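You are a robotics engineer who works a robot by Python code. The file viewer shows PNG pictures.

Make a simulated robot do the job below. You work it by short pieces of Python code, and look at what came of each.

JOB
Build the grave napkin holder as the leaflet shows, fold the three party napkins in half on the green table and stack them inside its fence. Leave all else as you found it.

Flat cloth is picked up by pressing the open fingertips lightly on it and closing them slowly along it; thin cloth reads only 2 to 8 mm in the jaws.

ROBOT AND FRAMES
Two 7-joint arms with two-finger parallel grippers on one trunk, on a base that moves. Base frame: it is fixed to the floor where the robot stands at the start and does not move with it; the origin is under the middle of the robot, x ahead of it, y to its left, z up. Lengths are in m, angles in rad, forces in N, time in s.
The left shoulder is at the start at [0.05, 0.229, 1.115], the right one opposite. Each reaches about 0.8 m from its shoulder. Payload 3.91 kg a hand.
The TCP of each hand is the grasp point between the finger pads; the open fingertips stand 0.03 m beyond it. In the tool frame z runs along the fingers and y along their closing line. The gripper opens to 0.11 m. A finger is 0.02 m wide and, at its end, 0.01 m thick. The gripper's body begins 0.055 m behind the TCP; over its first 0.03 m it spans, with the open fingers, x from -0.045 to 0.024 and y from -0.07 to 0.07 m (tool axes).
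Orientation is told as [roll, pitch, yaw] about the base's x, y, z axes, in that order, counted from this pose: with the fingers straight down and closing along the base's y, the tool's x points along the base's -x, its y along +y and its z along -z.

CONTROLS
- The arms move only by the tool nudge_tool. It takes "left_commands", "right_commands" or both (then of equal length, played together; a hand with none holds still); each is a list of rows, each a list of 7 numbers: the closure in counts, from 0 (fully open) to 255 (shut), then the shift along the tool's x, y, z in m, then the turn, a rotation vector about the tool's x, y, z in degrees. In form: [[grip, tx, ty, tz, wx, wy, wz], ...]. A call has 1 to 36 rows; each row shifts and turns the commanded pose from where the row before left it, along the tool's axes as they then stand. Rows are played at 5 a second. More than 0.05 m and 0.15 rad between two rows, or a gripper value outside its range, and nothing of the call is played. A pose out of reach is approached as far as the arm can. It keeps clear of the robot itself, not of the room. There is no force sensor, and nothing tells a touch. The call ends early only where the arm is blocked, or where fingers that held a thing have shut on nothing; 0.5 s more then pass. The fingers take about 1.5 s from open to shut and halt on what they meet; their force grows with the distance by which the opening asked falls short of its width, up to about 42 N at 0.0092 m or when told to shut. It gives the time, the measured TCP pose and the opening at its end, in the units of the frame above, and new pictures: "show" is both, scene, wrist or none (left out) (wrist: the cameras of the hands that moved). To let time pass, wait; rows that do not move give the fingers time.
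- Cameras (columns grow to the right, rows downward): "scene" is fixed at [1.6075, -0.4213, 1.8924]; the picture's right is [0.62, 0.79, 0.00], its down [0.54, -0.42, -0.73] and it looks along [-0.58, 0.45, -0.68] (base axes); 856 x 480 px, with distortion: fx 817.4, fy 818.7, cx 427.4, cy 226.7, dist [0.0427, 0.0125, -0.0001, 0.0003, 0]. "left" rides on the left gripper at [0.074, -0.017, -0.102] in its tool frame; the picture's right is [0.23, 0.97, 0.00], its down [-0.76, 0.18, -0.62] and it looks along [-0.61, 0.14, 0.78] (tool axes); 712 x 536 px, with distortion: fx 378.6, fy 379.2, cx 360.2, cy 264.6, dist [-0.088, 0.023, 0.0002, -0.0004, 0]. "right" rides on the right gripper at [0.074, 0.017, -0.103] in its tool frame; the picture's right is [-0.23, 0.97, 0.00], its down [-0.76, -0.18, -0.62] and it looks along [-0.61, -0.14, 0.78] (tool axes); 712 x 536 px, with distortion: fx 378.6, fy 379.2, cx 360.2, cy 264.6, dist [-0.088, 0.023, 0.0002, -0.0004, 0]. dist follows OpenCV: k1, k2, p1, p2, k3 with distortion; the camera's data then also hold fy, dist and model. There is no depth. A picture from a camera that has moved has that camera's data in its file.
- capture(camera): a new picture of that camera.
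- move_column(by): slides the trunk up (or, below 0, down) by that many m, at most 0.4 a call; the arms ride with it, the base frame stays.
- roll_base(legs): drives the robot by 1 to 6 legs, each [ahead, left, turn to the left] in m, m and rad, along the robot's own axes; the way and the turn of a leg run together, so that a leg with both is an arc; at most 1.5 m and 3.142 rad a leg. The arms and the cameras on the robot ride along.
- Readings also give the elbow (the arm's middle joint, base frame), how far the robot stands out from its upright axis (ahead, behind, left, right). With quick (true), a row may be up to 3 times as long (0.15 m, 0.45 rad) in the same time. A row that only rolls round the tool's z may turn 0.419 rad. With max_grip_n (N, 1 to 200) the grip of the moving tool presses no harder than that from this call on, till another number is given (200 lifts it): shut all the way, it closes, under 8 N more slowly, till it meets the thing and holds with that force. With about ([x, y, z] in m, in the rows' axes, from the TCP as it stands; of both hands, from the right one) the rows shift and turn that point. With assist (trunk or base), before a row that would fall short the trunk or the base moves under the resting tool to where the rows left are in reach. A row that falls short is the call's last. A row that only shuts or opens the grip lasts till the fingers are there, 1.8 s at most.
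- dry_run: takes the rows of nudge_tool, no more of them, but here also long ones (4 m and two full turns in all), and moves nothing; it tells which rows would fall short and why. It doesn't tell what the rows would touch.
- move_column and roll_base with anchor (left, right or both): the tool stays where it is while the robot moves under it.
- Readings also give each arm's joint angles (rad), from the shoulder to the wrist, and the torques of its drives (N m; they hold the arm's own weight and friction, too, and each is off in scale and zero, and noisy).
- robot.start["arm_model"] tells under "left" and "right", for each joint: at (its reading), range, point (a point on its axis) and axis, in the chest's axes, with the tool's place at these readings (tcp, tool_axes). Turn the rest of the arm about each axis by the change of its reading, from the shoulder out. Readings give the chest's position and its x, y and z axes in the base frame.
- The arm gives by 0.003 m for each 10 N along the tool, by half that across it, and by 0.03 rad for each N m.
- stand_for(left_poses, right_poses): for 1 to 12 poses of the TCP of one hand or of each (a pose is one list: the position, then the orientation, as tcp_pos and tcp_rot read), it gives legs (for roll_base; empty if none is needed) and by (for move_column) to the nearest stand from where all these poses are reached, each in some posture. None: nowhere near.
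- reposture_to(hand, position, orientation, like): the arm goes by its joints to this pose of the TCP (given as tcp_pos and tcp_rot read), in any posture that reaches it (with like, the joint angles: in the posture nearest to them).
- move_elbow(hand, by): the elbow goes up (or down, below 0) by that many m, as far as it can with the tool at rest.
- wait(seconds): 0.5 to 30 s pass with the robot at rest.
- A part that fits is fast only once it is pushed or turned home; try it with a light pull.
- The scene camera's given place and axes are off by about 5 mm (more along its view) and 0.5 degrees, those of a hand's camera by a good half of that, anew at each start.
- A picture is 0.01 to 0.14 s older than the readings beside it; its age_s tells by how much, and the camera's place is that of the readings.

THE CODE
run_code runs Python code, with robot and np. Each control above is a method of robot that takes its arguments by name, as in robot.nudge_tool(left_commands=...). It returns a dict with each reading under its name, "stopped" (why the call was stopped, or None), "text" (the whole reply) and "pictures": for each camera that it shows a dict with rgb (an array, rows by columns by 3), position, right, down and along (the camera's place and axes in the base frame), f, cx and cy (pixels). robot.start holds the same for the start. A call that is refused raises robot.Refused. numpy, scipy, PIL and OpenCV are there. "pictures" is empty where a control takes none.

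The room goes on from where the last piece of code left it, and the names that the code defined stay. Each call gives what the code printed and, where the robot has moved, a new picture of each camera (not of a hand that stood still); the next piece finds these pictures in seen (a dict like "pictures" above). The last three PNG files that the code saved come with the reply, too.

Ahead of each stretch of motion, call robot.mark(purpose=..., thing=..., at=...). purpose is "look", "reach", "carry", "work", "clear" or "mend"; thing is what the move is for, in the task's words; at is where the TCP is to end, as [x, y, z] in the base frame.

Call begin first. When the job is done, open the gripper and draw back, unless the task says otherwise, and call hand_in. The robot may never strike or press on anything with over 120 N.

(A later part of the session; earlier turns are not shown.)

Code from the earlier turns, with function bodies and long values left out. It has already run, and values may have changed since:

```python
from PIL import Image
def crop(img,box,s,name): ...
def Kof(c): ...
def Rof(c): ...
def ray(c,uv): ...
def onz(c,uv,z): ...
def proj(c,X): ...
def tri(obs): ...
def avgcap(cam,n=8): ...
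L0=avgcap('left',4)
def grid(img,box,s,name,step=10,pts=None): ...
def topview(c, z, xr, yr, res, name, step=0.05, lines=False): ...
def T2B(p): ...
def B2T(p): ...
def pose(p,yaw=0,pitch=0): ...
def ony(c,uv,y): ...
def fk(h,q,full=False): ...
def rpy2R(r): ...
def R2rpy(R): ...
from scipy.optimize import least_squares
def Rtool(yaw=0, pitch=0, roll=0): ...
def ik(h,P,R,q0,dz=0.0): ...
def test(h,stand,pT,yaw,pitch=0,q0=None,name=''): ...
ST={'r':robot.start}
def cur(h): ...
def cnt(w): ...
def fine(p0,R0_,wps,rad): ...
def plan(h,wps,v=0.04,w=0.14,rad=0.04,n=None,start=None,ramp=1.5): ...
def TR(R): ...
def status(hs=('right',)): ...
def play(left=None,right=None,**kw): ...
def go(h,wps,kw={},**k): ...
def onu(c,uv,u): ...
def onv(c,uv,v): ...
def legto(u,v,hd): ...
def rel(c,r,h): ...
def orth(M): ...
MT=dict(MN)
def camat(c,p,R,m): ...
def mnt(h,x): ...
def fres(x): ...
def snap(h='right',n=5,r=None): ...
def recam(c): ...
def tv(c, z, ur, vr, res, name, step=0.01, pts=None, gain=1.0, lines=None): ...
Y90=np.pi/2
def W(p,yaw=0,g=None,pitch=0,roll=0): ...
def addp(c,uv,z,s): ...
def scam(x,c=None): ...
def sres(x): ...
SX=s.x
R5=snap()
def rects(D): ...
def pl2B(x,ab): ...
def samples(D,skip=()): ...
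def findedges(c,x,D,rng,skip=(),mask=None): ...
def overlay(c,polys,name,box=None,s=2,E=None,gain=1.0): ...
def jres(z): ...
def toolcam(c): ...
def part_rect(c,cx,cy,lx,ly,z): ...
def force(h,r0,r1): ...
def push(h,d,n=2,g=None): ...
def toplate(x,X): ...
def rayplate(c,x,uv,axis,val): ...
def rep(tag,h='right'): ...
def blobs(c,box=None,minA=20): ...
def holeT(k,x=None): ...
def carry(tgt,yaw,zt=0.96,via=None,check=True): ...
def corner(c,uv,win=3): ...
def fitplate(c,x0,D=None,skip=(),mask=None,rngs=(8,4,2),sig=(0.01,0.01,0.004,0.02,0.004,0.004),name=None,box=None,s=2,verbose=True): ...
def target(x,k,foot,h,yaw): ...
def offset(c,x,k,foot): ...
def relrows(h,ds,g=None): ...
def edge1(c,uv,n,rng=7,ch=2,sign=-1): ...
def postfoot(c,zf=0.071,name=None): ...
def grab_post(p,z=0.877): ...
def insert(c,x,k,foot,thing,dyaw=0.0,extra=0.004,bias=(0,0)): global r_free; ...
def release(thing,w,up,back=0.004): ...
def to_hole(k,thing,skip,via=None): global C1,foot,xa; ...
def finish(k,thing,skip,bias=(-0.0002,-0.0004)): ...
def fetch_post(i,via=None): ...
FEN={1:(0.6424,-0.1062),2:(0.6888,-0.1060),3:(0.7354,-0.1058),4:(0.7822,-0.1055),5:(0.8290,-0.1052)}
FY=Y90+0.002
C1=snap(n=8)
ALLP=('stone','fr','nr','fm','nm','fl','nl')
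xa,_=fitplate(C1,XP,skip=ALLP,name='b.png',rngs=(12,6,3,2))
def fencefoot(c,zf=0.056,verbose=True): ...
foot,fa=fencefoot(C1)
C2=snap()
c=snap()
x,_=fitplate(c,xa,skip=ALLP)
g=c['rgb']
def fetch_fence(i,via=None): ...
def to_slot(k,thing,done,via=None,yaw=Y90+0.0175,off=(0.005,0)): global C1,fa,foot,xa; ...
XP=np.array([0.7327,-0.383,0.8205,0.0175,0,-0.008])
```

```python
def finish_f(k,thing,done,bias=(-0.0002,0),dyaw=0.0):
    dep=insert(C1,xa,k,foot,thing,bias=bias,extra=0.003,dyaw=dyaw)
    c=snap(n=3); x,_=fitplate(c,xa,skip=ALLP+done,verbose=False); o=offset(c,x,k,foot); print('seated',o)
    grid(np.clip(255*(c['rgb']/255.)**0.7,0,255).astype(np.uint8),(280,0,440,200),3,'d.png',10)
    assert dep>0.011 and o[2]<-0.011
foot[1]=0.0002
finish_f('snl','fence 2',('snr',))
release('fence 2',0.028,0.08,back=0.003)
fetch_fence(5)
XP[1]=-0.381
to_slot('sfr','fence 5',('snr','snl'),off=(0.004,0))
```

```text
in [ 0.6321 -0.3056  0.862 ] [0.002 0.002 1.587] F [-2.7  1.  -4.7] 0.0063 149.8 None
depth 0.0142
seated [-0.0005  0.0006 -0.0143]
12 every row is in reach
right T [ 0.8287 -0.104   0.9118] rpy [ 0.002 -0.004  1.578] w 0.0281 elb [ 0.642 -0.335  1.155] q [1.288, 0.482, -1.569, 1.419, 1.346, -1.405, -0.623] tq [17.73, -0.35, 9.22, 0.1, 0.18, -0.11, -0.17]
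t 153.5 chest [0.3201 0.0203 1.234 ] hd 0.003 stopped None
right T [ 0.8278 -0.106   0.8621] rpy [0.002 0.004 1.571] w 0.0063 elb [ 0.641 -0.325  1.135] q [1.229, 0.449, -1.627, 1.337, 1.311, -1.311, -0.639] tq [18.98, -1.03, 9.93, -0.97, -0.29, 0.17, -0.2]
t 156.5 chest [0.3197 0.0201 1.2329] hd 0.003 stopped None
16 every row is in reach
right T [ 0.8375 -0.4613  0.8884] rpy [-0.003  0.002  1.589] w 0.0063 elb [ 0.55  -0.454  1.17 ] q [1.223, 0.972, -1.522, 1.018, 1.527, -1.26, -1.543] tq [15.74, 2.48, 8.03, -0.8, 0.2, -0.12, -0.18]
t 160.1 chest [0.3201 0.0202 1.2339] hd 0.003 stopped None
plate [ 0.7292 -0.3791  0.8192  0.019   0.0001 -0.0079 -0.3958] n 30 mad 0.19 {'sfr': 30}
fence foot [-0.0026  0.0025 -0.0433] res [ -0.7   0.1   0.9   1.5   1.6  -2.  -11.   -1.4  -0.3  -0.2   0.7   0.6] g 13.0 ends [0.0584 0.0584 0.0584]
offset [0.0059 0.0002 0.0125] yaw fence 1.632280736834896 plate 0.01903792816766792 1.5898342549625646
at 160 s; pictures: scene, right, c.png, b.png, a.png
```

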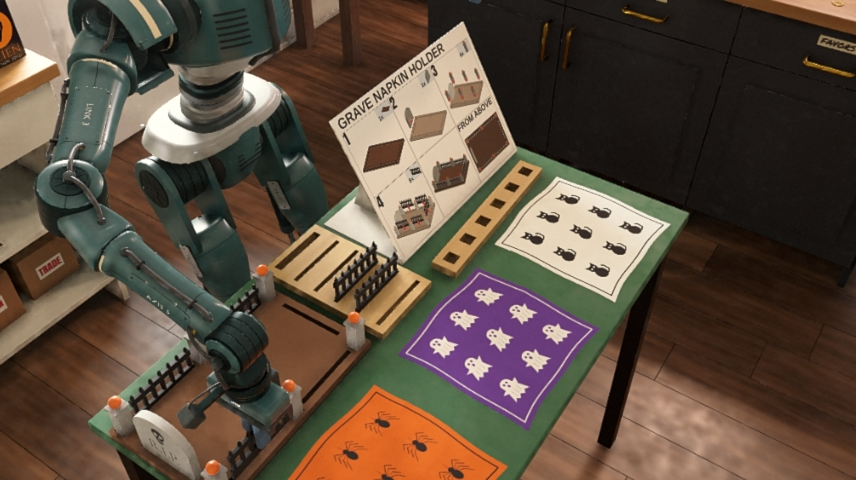

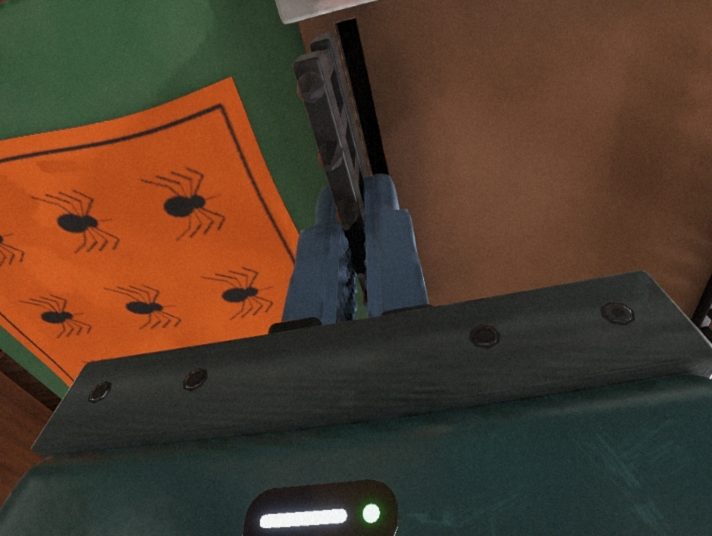

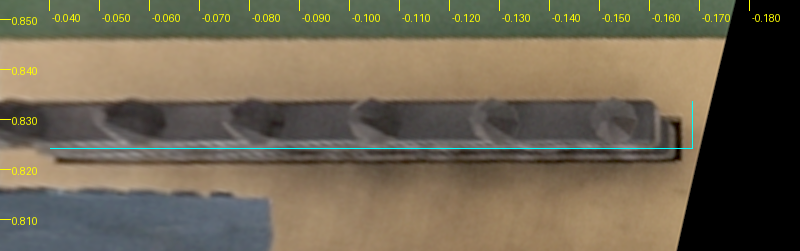

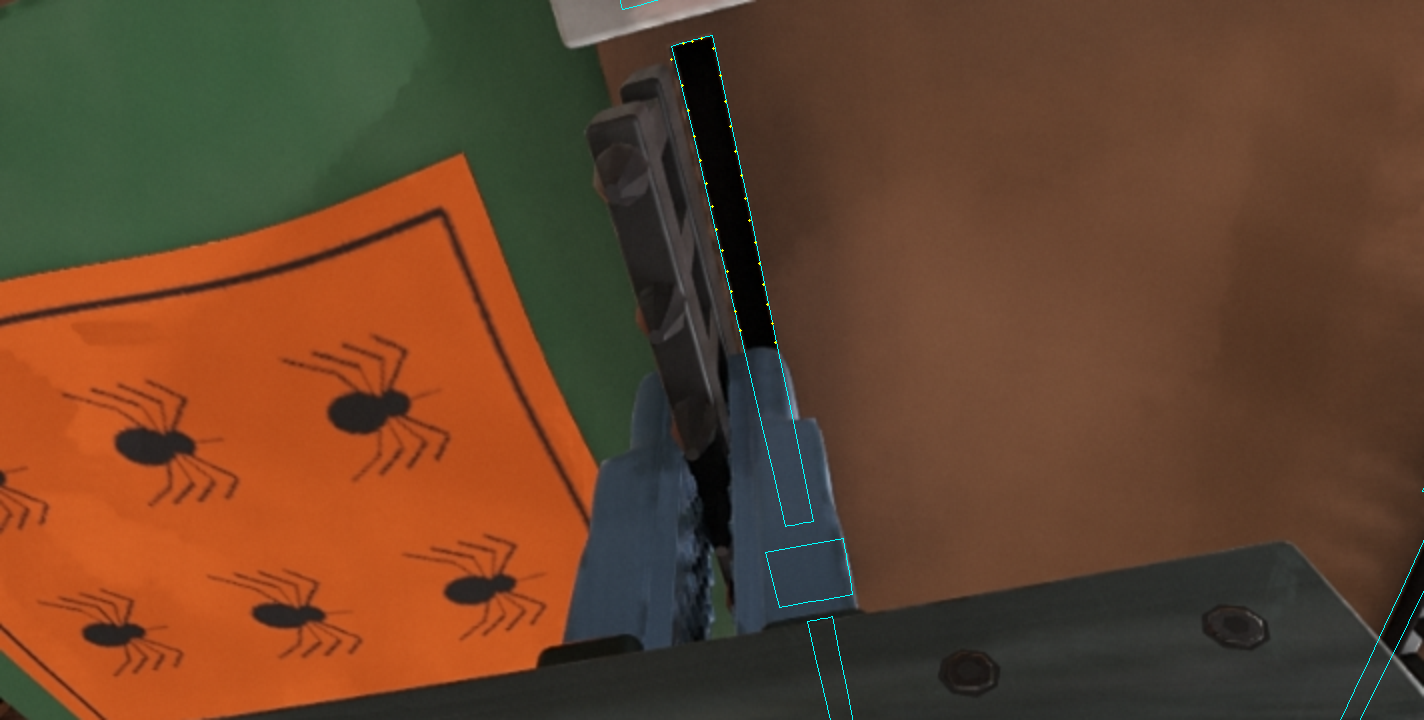

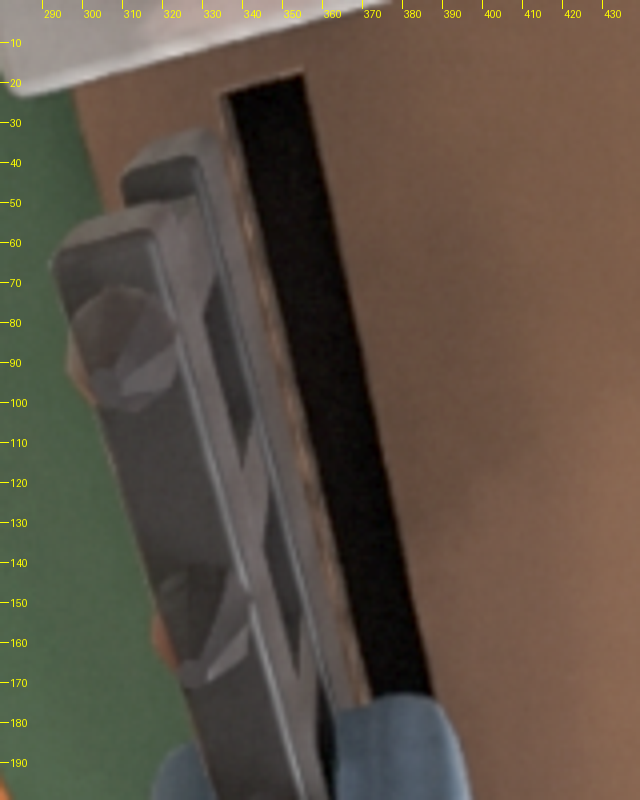

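```python
grid(np.clip(255*(C1['rgb']/255.)**0.7,0,255).astype(np.uint8),(300,10,400,190),7,'a.png',10,pts=proj(toolcam(C1),[(x_,0.0037,0.056) for x_ in np.linspace(0.058,0,7)]))
foot=np.array([-0.0026,0.0003,0.056]); print(offset(C1,xa,'sfr',foot))
x,_=fitplate(C1,[0.7292,-0.3791,0.821,0.019,0,0],skip=ALLP+('snr','snl'),sig=(0.01,0.01,0.001,0.02,0.004,0.004)); print(offset(C1,x,'sfr',foot))
```

```text
[0.0081 0.0002 0.0125]
plate [ 0.729  -0.3793  0.8209  0.0197  0.0001 -0.0078 -0.4567] n 30 mad 0.18 {'sfr': 30}
[0.0082 0.0003 0.0107]
at 160 s; pictures: a.png
```

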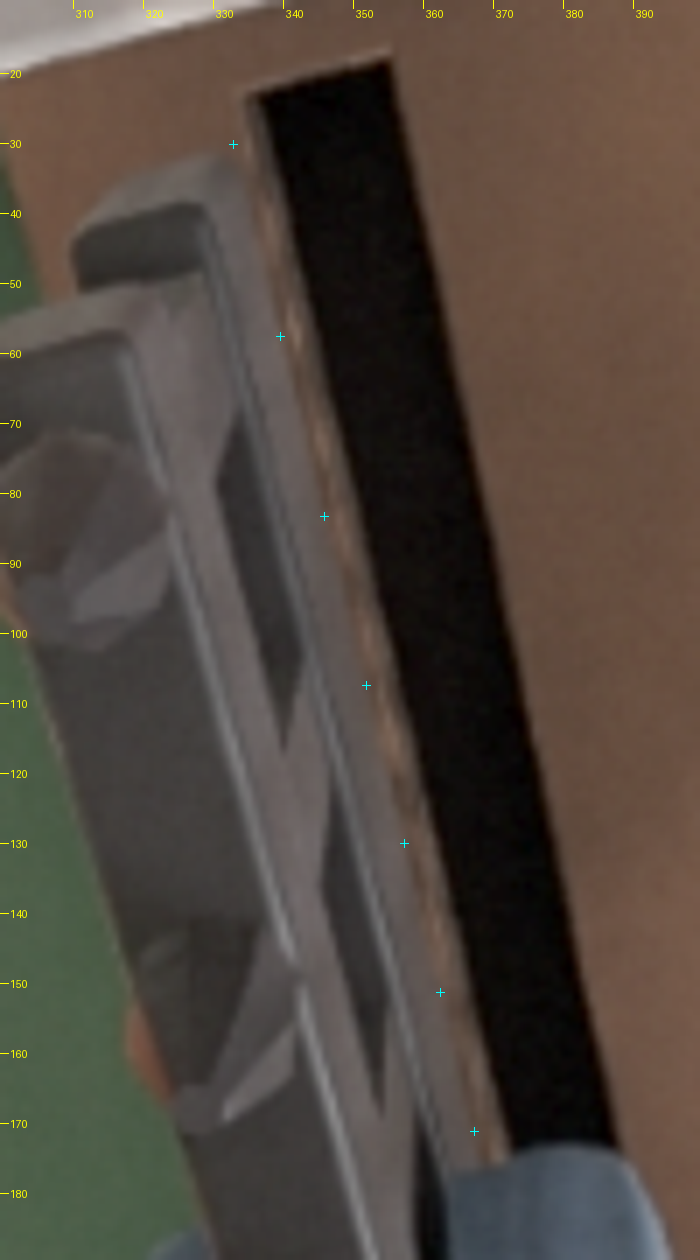

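```python
foot=np.array([-0.0026,0.0001,0.056]); xa=(xa+x)/2
finish_f('sfr','fence 5',('snr','snl'),bias=(0.0002,0))
release('fence 5',0.028,0.08,back=0.003)
FEN[4]=(0.7805,-0.1045); FEN[3]=(0.7343,-0.105)
fetch_fence(4)
XP=np.array([0.7295,-0.3815,0.8205,0.018,0,-0.008])
to_slot('sfl','fence 4',('snr','snl','sfr'),off=(0.003,0))
```

```text
in [ 0.8295 -0.4617  0.8624] [-0.007  0.002  1.589] F [ 1.  -0.  -6.2] 0.0063 161.8 None
depth 0.0144
seated [ 0.0009 -0.     -0.0144]
14 every row is in reach
right T [ 0.7812 -0.1045  0.9123] rpy [-0.    -0.002  1.571] w 0.0281 elb [ 0.63  -0.359  1.154] q [1.271, 0.569, -1.587, 1.646, 1.304, -1.414, -0.473] tq [16.21, -0.36, 9.51, 0.28, 0.24, -0.1, -0.15]
t 166.1 chest [0.3201 0.0203 1.2346] hd 0.003 stopped None
right T [ 0.7806 -0.1046  0.8618] rpy [-0.    -0.002  1.571] w 0.0063 elb [ 0.626 -0.351  1.13 ] q [1.185, 0.538, -1.618, 1.564, 1.234, -1.328, -0.497] tq [16.18, -0.53, 9.4, 0.16, 0.39, -0.24, -0.17]
t 168.7 chest [0.3201 0.0202 1.2346] hd 0.003 stopped None
12 every row is in reach
right T [ 0.8303 -0.2975  0.8895] rpy [0.    0.007 1.59 ] w 0.0063 elb [ 0.575 -0.431  1.162] q [1.229, 0.862, -1.541, 1.396, 1.381, -1.311, -1.033] tq [16.11, 1.11, 9.6, -0.08, 0.22, -0.17, -0.18]
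t 171.5 chest [0.3201 0.02   1.234 ] hd 0.003 stopped None
plate [ 0.7286 -0.3832  0.82    0.0215 -0.0001 -0.0084  0.1952] n 74 mad 0.17 {'sfl': 18, 'end': 56}
fence foot [-0.0008 -0.0001  0.0015] res [-0.1  0.1  0.4 -0.1 -0.1 -0.1 -0.1 -0.3  0.3 -0.1  0.2 -0.1] g 27.5 ends [0.0601 0.0605 0.0602]
offset [0.005  0.0022 0.0127] yaw fence 1.588512443478061 plate 0.02150782809703598 1.5923041548919326
at 172 s; pictures: scene, right, c.png, b.png, a.png
```

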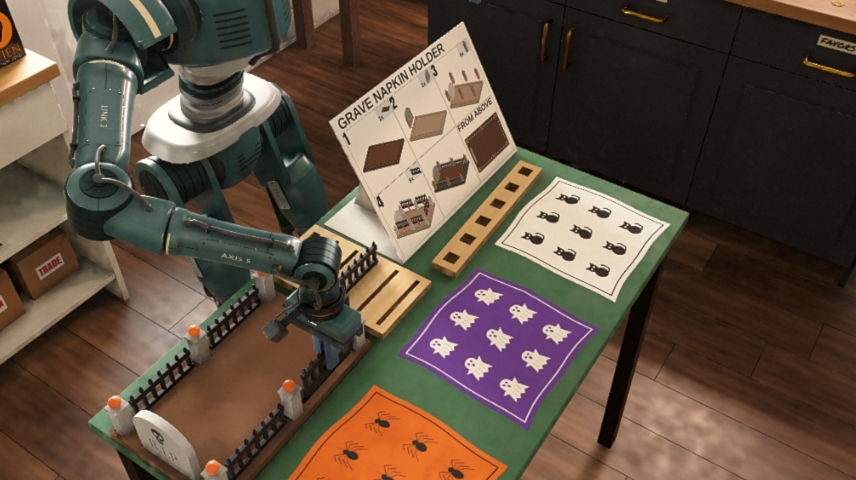

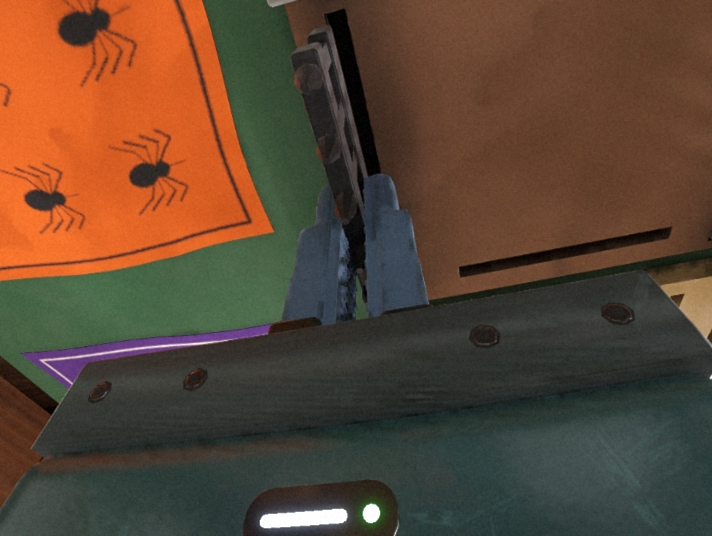

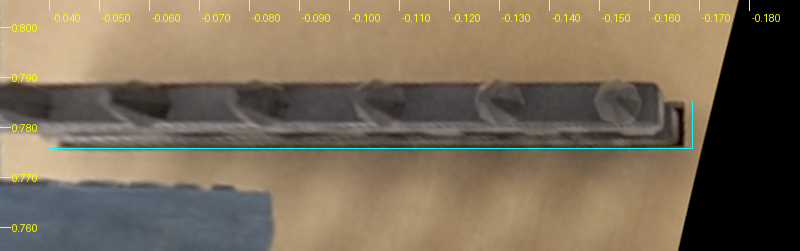

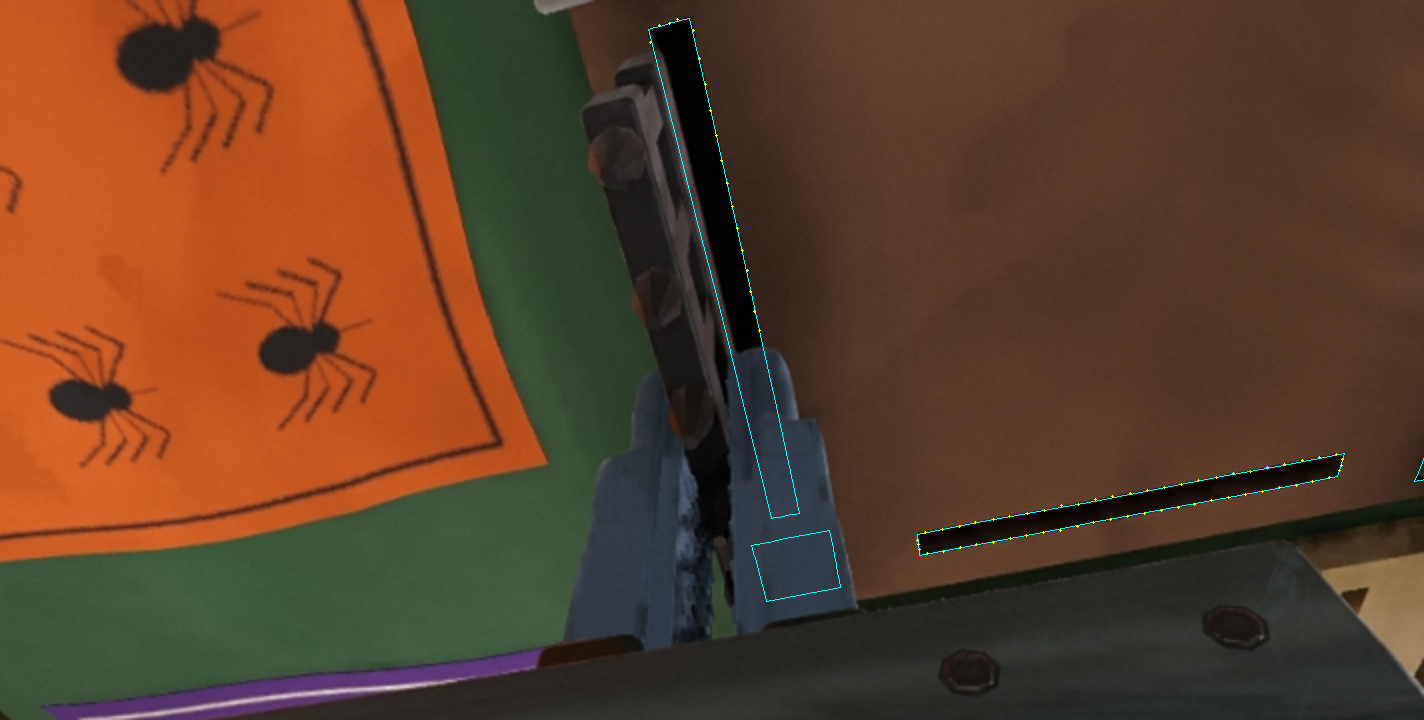

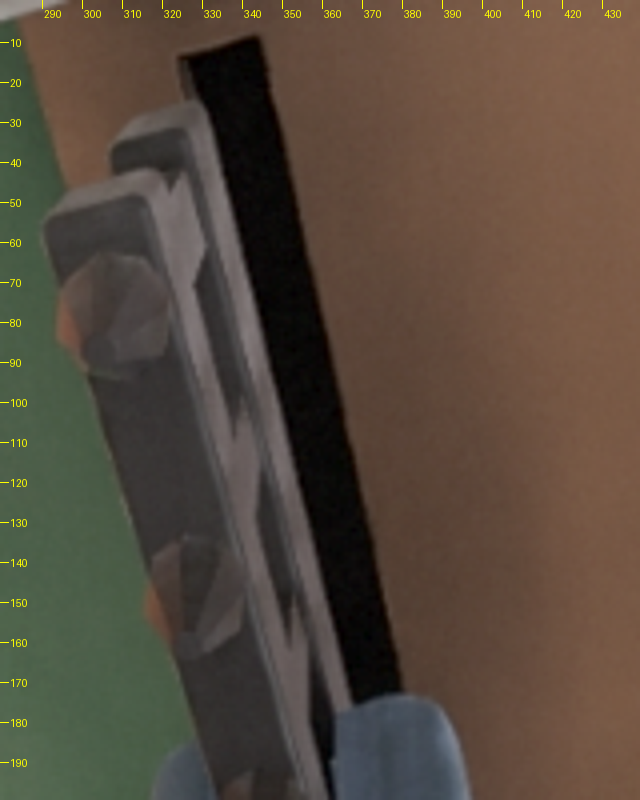

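```python
finish_f('sfl','fence 4',('snr','snl','sfr'),bias=(0,0),dyaw=0.003)
release('fence 4',0.028,0.08,back=0.003)
fetch_fence(3)
XP=np.array([0.732,-0.3875,0.8195,0.0195,0,-0.008])
to_slot('end','fence 3',('snr','snl','sfr','sfl'),yaw=0.0195,off=(0,-0.003))
```

```text
in [ 0.8252 -0.2999  0.8631] [-0.002  0.005  1.591] F [ 0.4 -0.3 -5.6] 0.0063 173.1 None
depth 0.0137
seated [ 0.0012  0.0005 -0.0138]
11 every row is in reach
right T [ 0.7335 -0.1049  0.9125] rpy [-0.002  0.002  1.573] w 0.0281 elb [ 0.616 -0.378  1.149] q [1.243, 0.639, -1.592, 1.848, 1.253, -1.438, -0.342] tq [14.97, -0.32, 9.32, 0.04, 0.24, -0.13, -0.23]
t 176.6 chest [0.3201 0.0202 1.2331] hd 0.003 stopped None
right T [ 0.7343 -0.1054  0.862 ] rpy [ 0.004 -0.005  1.573] w 0.0063 elb [ 0.613 -0.371  1.129] q [1.164, 0.611, -1.646, 1.754, 1.183, -1.333, -0.374] tq [14.84, -0.19, 8.97, 0.77, 0.32, -0.3, -0.13]
t 178.9 chest [0.3202 0.02   1.2348] hd 0.003 stopped None
19 every row is in reach
right T [ 0.7294 -0.2269  0.8888] rpy [-0.004  0.002  0.02 ] w 0.0063 elb [ 0.545 -0.452  1.152] q [1.122, 0.962, -1.522, 1.878, 1.225, -1.351, 0.929] tq [12.61, 1.31, 9.36, 0.42, 0.32, -0.17, -0.13]
t 183.1 chest [0.3202 0.02   1.2349] hd 0.003 stopped None
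plate [ 0.7312 -0.3875  0.8199  0.0181  0.0001 -0.008   0.0979] n 18 mad 0.16 {'end': 18}
fence foot [-0.0011 -0.0004  0.0014] res [-0.1  0.3 -0.1 -0.1  0.1  0.1  0.1 -0.1 -0.3  0.1 -0.1  0.1] g 17.5 ends [0.0599 0.0584 0.0635]
offset [ 0.0023 -0.0035  0.0129] yaw fence 0.01858208832979659 plate 0.01813619886929974 1.5889325256641964
at 183 s; pictures: scene, right, c.png, b.png, a.png
```

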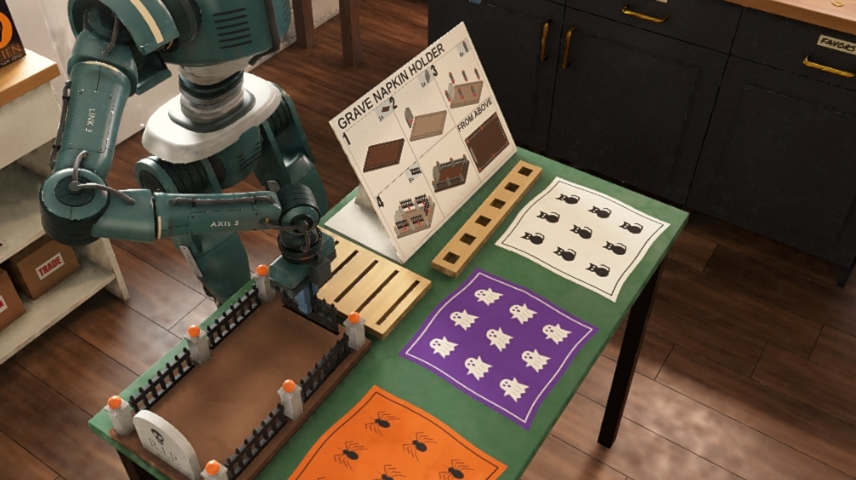

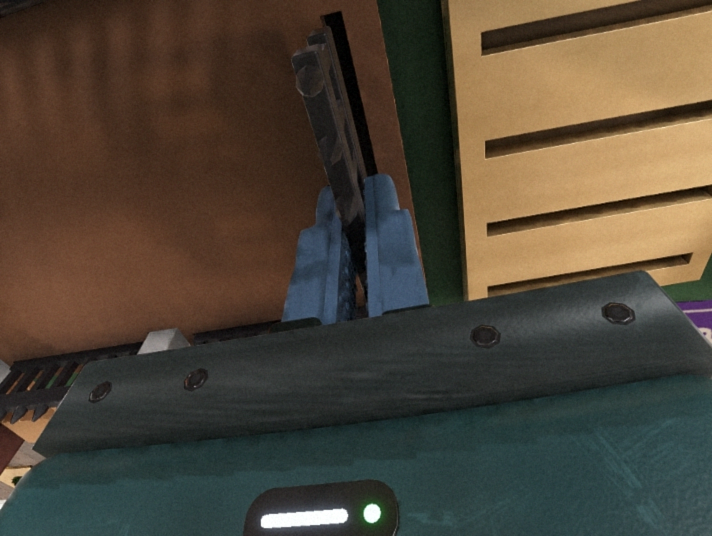

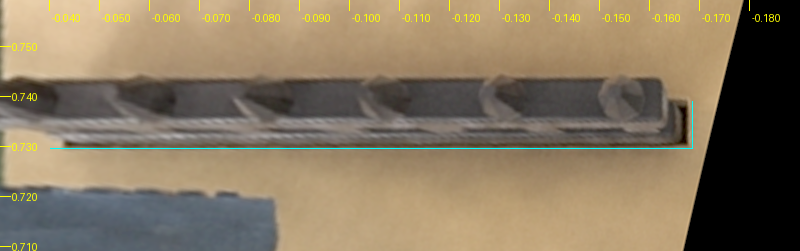

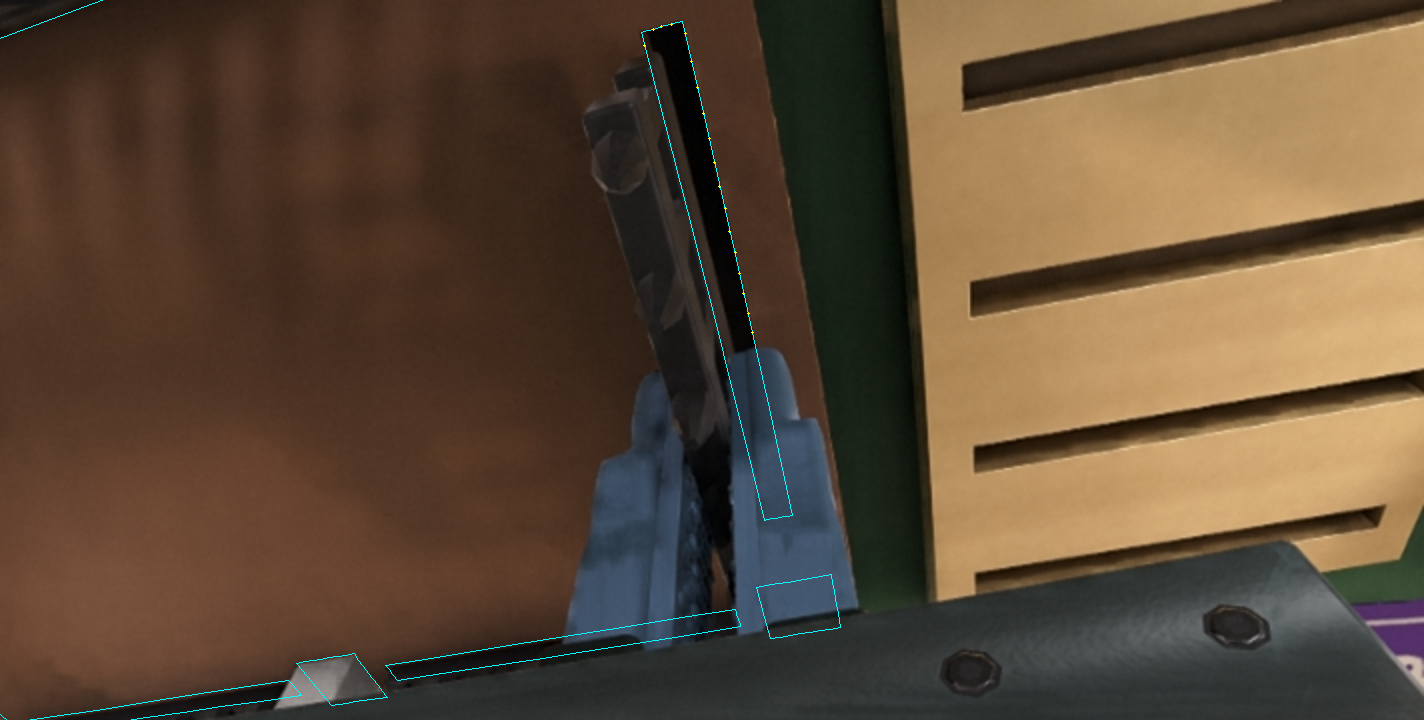

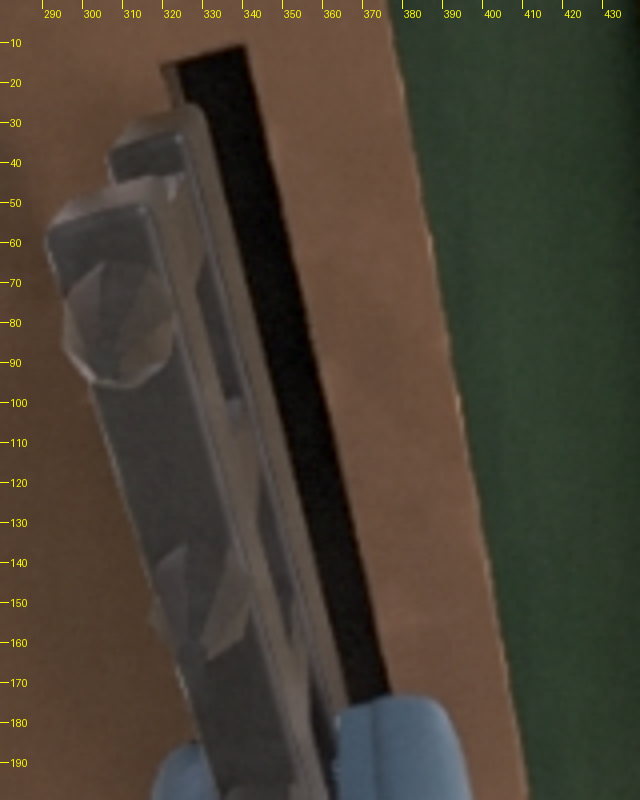

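```python
finish_f('end','fence 3',('snr','snl','sfr','sfl'),bias=(0,0))
release('fence 3',0.028,0.1,back=0.003)
p=B2T(cur('right')[0])
go('right',[W((p[0],p[1],0.96),0.019)],v=0.03,ramp=2); status()
S3=scam(SX,avgcap('scene',8)); E1=snap()
grid(S3['rgb'],(85,230,395,480),4.5,'a.png',20)
tv(S3,0.803,(0.8,1.2),(-0.6,0.45),0.0007,'b.png',step=0.05);
```

```text
in [ 0.7273 -0.223   0.8627] [-0.002 -0.007  0.02 ] F [-2.4 -0.7 -4.8] 0.0063 184.8 None
depth 0.0132
seated [ 0.0008 -0.0002 -0.0132]
right T [ 0.7269 -0.2234  0.9606] rpy [0.    0.003 0.022] w 0.0281 elb [ 0.544 -0.46   1.179] q [1.255, 1.007, -1.464, 1.984, 1.354, -1.492, 0.956] tq [12.13, 0.26, 9.29, -0.2, 0.43, -0.26, -0.22]
t 187.2 chest [0.32   0.0202 1.2335] hd 0.003 stopped None
at 187 s; pictures: scene, right, d.png, a.png, b.png
```

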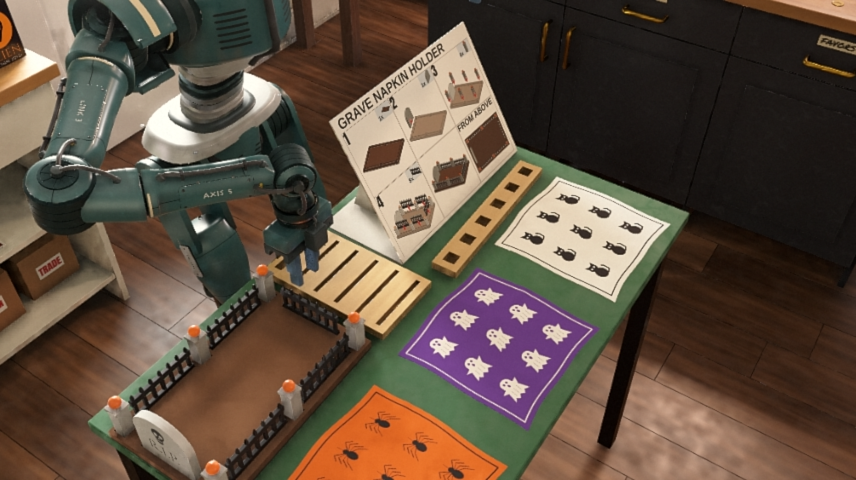

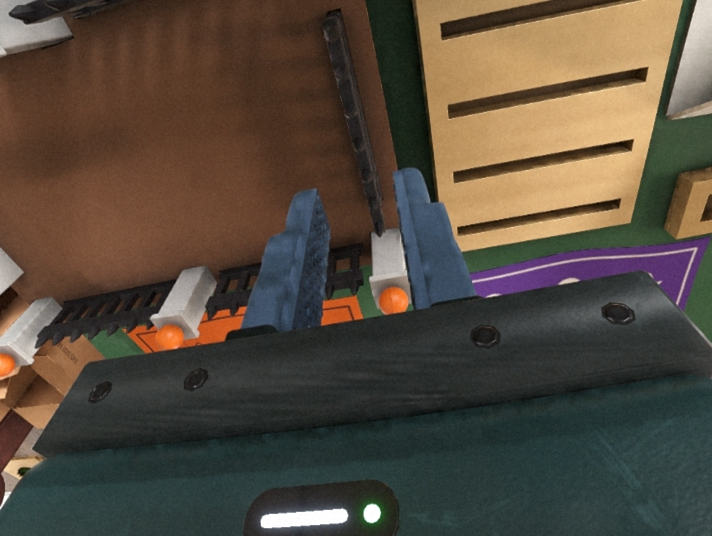

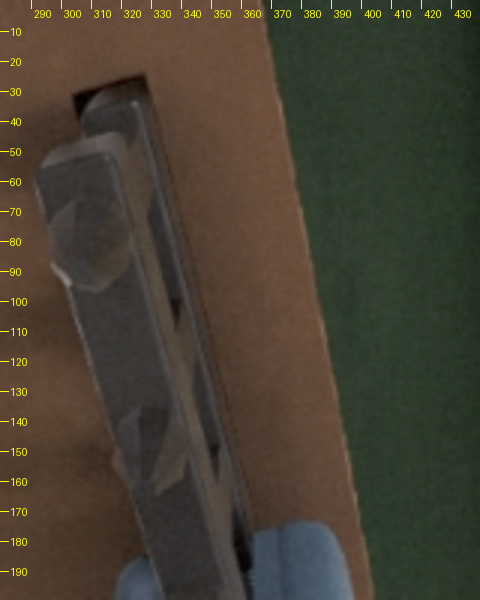

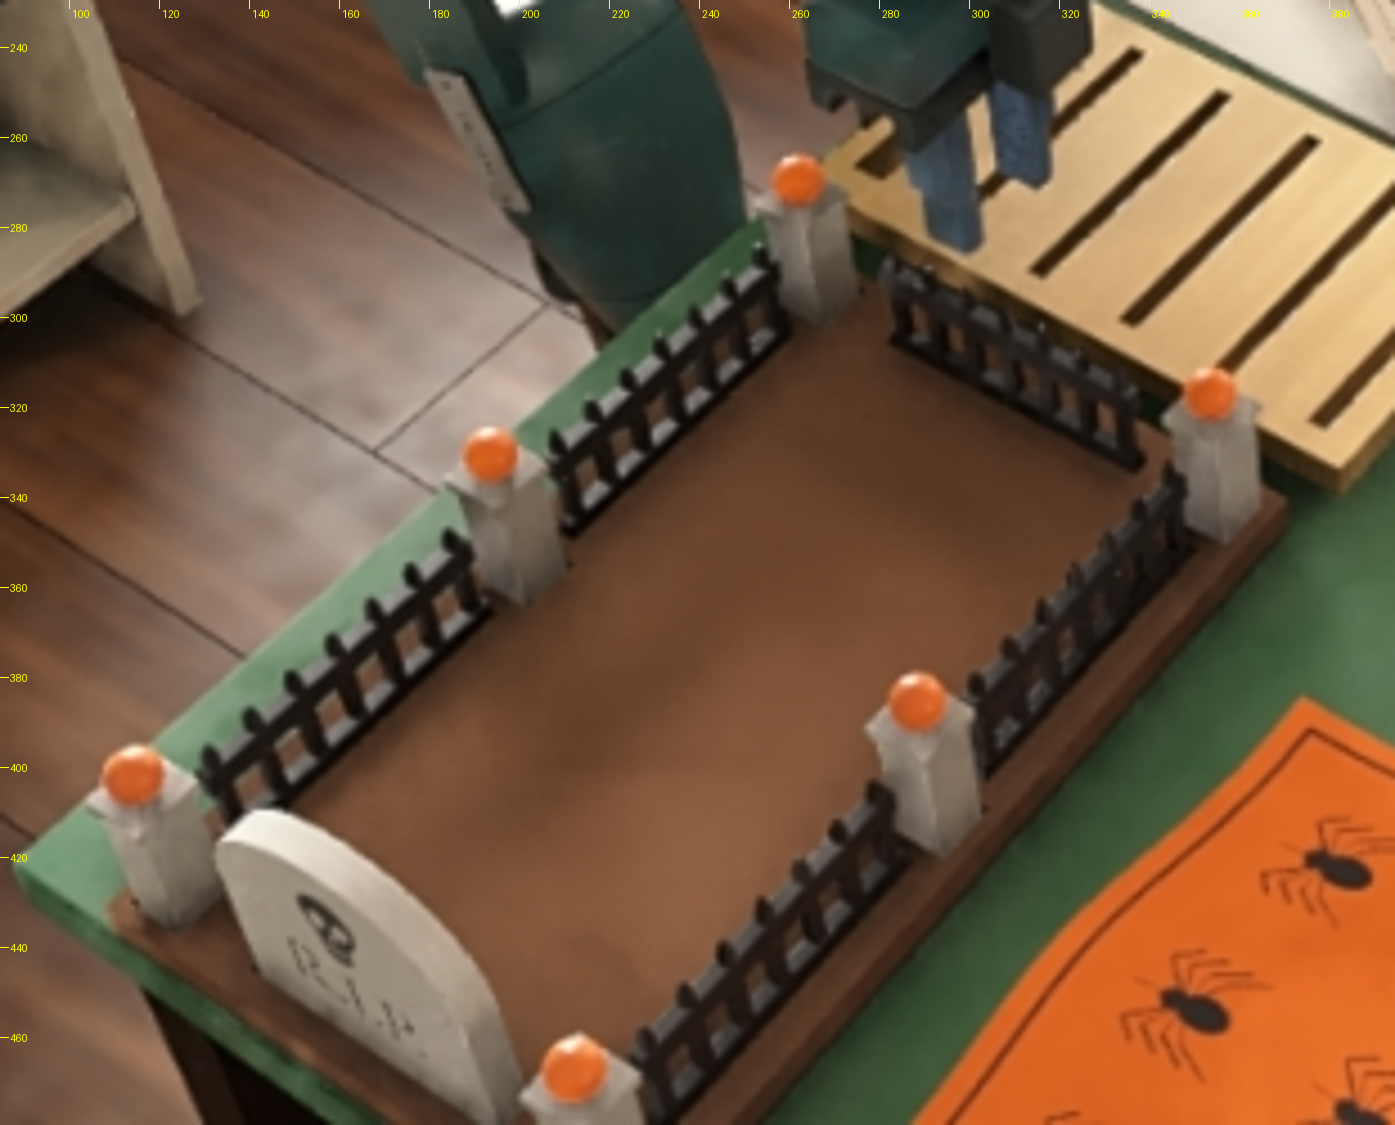

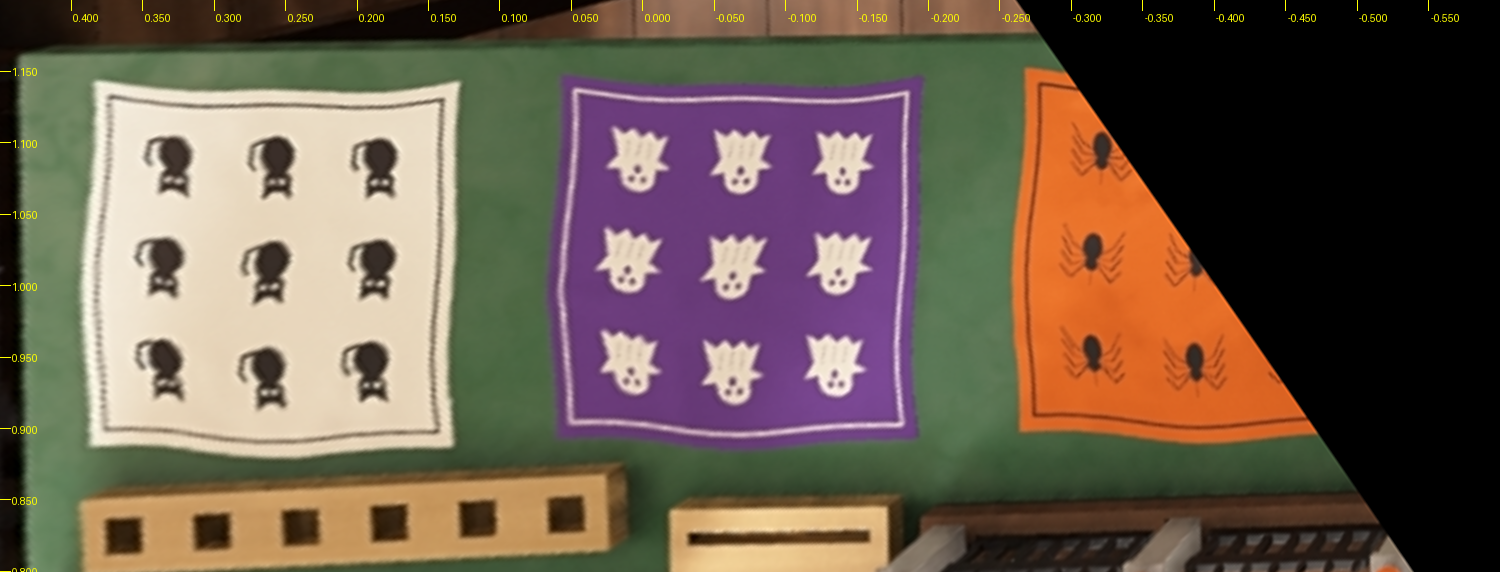

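```python
Lc=snap('left')
im1=tv(Lc,0.0,(0.2,2.6),(-0.8,1.8),0.004,None,step=0.2,gain=2.0)
im2=tv(R5,0.0,(0.2,2.6),(-2.2,0.4),0.004,None,step=0.2,gain=1.3)
im=Image.new('RGB',(im1.width*2,im1.height)); im.paste(im1,(0,0)); im.paste(im2,(im1.width,0)); im.save('a.png')
grid(L0['rgb'],(165,135,245,225),10,'b.png',10); grid(L0['rgb'],(455,195,535,285),10,'c.png',10)
print(ST['r']['stands out'],ST['r']['trunk travel left (down, up)'])
```

```text
[0.46, 0.3, 0.58, 0.54] [-0.454, 0.049]
at 187 s; pictures: a.png, b.png, c.png
```

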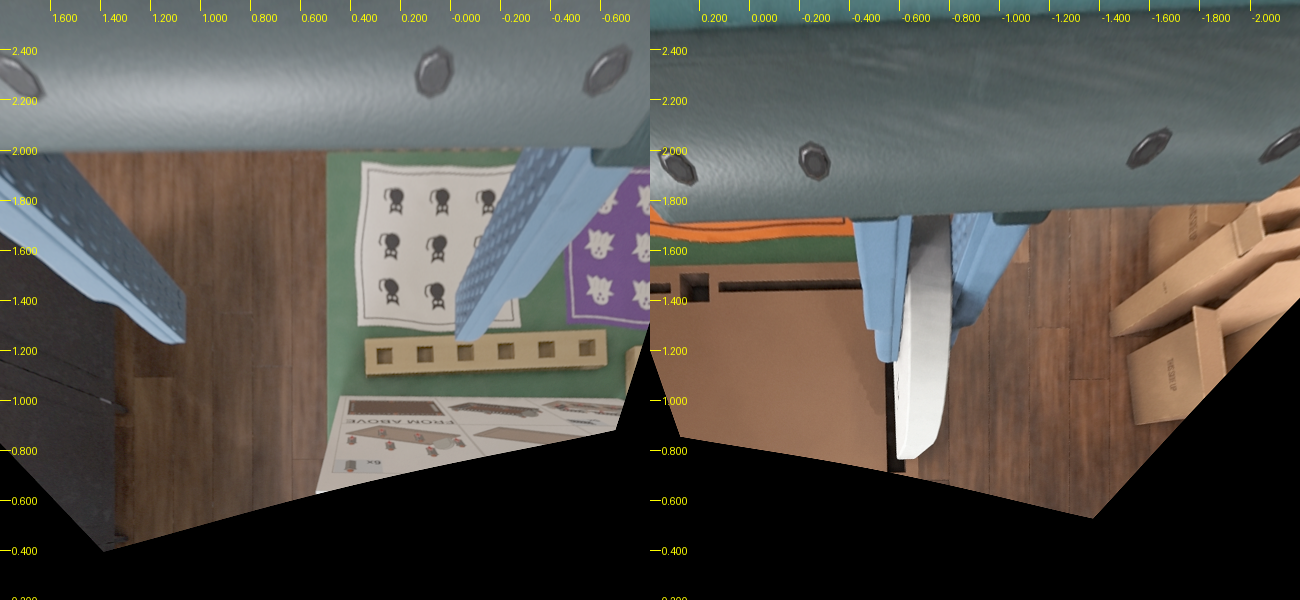

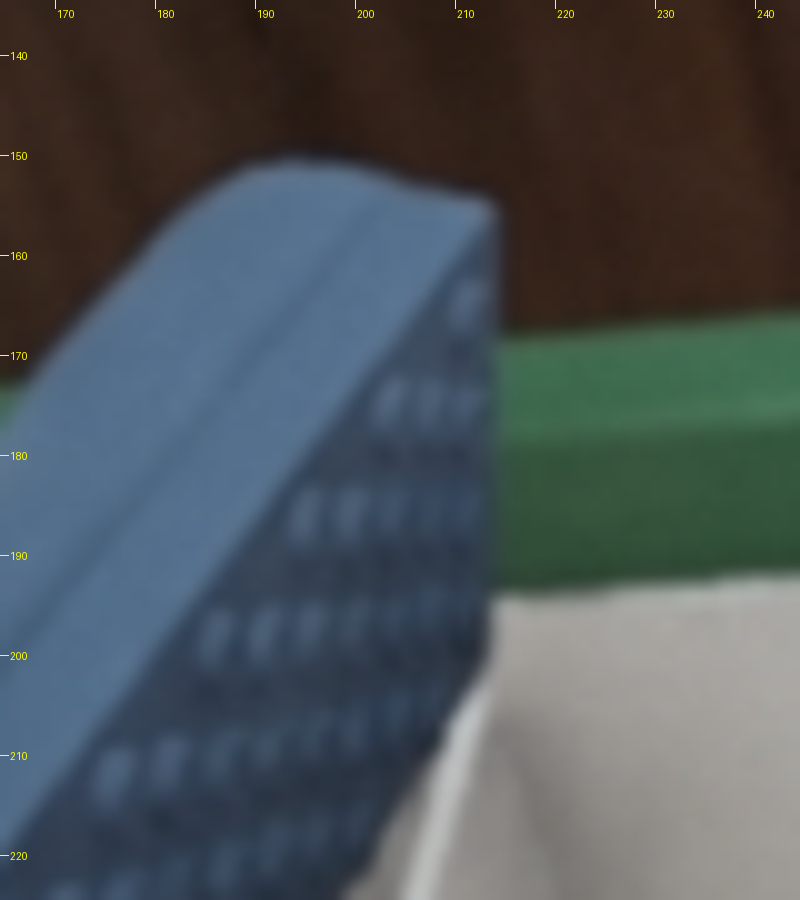

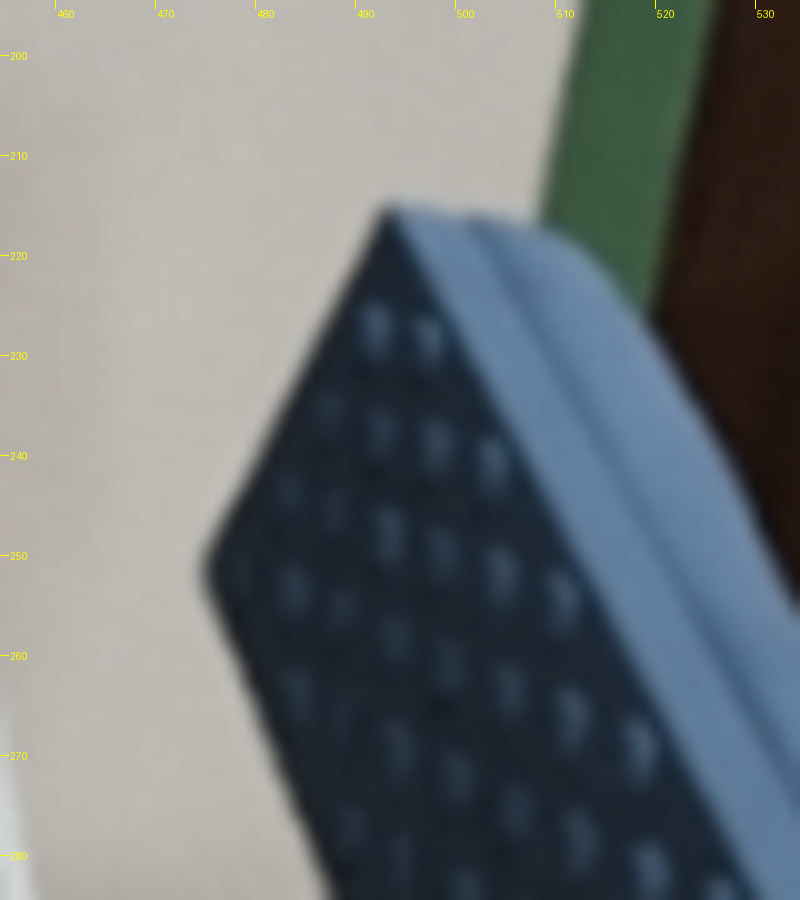

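```python
FOL=[(0.1099,1,-1,(214,154.5)),(0.1099,-1,-1,(213.5,200)),(0.1099,1,1,(493,214.5)),(0.1099,-1,1,(474.5,251.3))]
def fresl(x):
    c=camat(L0,np.zeros(3),np.eye(3),mnt('left',x))
    return np.concatenate([proj(c,[sx*0.0096,sy*(w/2+0.001),0.03])-uv for w,sx,sy,uv in FOL])
s=least_squares(lambda x:np.r_[fresl(x)/0.4,x[:3]/0.003,x[3:6]/0.005],np.zeros(6)); print(s.x,fresl(s.x)); MT['left']=mnt('left',s.x)
def plan2(wl,wr,**k):
    n=max(len(plan('left',wl,**k)),len(plan('right',wr,**k)))
    return plan('left',wl,n=n,**k),plan('right',wr,n=n,**k)
def go2(wl,wr,check=True,kw={},**k):
    a,b=plan2(wl,wr,**k)
    if check:
        t=robot.dry_run(left_commands=a[:36],right_commands=b[:36])['text']; print(len(a),t); assert 'every row' in t
    return play(left=a,right=b,**kw)
robot.mark(purpose='reach',thing='white napkin',at=list(T2B([1.13,0.26,0.83])))
gw=cnt(0.045)
go2([W((0.65,0.17,1.17),0,gw)],[W((0.70,-0.22,1.12),0.01,gw),W((0.65,-0.13,1.17),0,gw)],ramp=2.5,rad=0.05); status(('left','right')); print(ST['r']['stands out'])
Rr=0.36
legs=[[-0.08,0.38,0.0],[0,Rr*np.pi/2,-np.pi/2],[0,0.52,0]]
legs[0]=legto(0.24,0.40,0)
ST['r']=robot.roll_base(legs=legs); status(('left','right'))
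La=snap('left'); Ra=snap('right')
im1=tv(La,0.0,(0.4,2.8),(-1.2,1.0),0.004,None,step=0.2,gain=1.6)
im2=tv(Ra,0.0,(0.4,2.8),(-1.2,1.0),0.004,None,step=0.2,gain=1.6)
im=Image.new('RGB',(im1.width*2,im1.height)); im.paste(im1,(0,0)); im.paste(im2,(im1.width,0)); im.save('a.png')
```

```text
[-0.0001  0.001  -0.001  -0.0002  0.0021 -0.0026] [-0.1592  0.4063  0.0913 -0.3876  0.2113  0.0655 -0.1255 -0.1182]
10 every row is in reach
left T [0.6495 0.1703 1.1702] rpy [ 0.002 -0.002 -0.001] w 0.0446 elb [0.529 0.437 1.424] q [-0.651, 2.435, 1.014, 2.185, 2.19, -1.318, 1.201] tq [10.56, 1.47, 4.92, -2.99, -0.07, -0.06, 0.01]
right T [ 0.6495 -0.1311  1.1698] rpy [ 0.002 -0.003 -0.003] w 0.0452 elb [ 0.593 -0.418  1.288] q [1.789, 0.801, -1.344, 2.189, 1.922, -1.785, 1.445] tq [11.79, -1.27, 8.56, -2.55, 0.35, -0.14, -0.28]
t 190.0 chest [0.32   0.0201 1.2342] hd 0.003 stopped None
[0.38, 0.3, 0.49, 0.5]
left T [1.2731 0.4253 1.1699] rpy [ 0.    -0.002 -1.589] w 0.0446 elb [1.542 0.542 1.424] q [-0.651, 2.436, 1.014, 2.185, 2.19, -1.316, 1.199] tq [10.78, 2.66, 5.12, -2.98, -0.03, -0.16, 0.04]
right T [0.9724 0.4307 1.1698] rpy [ 0.    -0.004 -1.591] w 0.0452 elb [0.686 0.492 1.288] q [1.789, 0.799, -1.344, 2.187, 1.922, -1.787, 1.445] tq [12.53, -1.66, 8.16, -2.5, 0.37, -0.18, -0.16]
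t 203.6 chest [1.1294 0.7575 1.2342] hd -1.593 stopped None
at 204 s; pictures: scene, right, left, a.png
```

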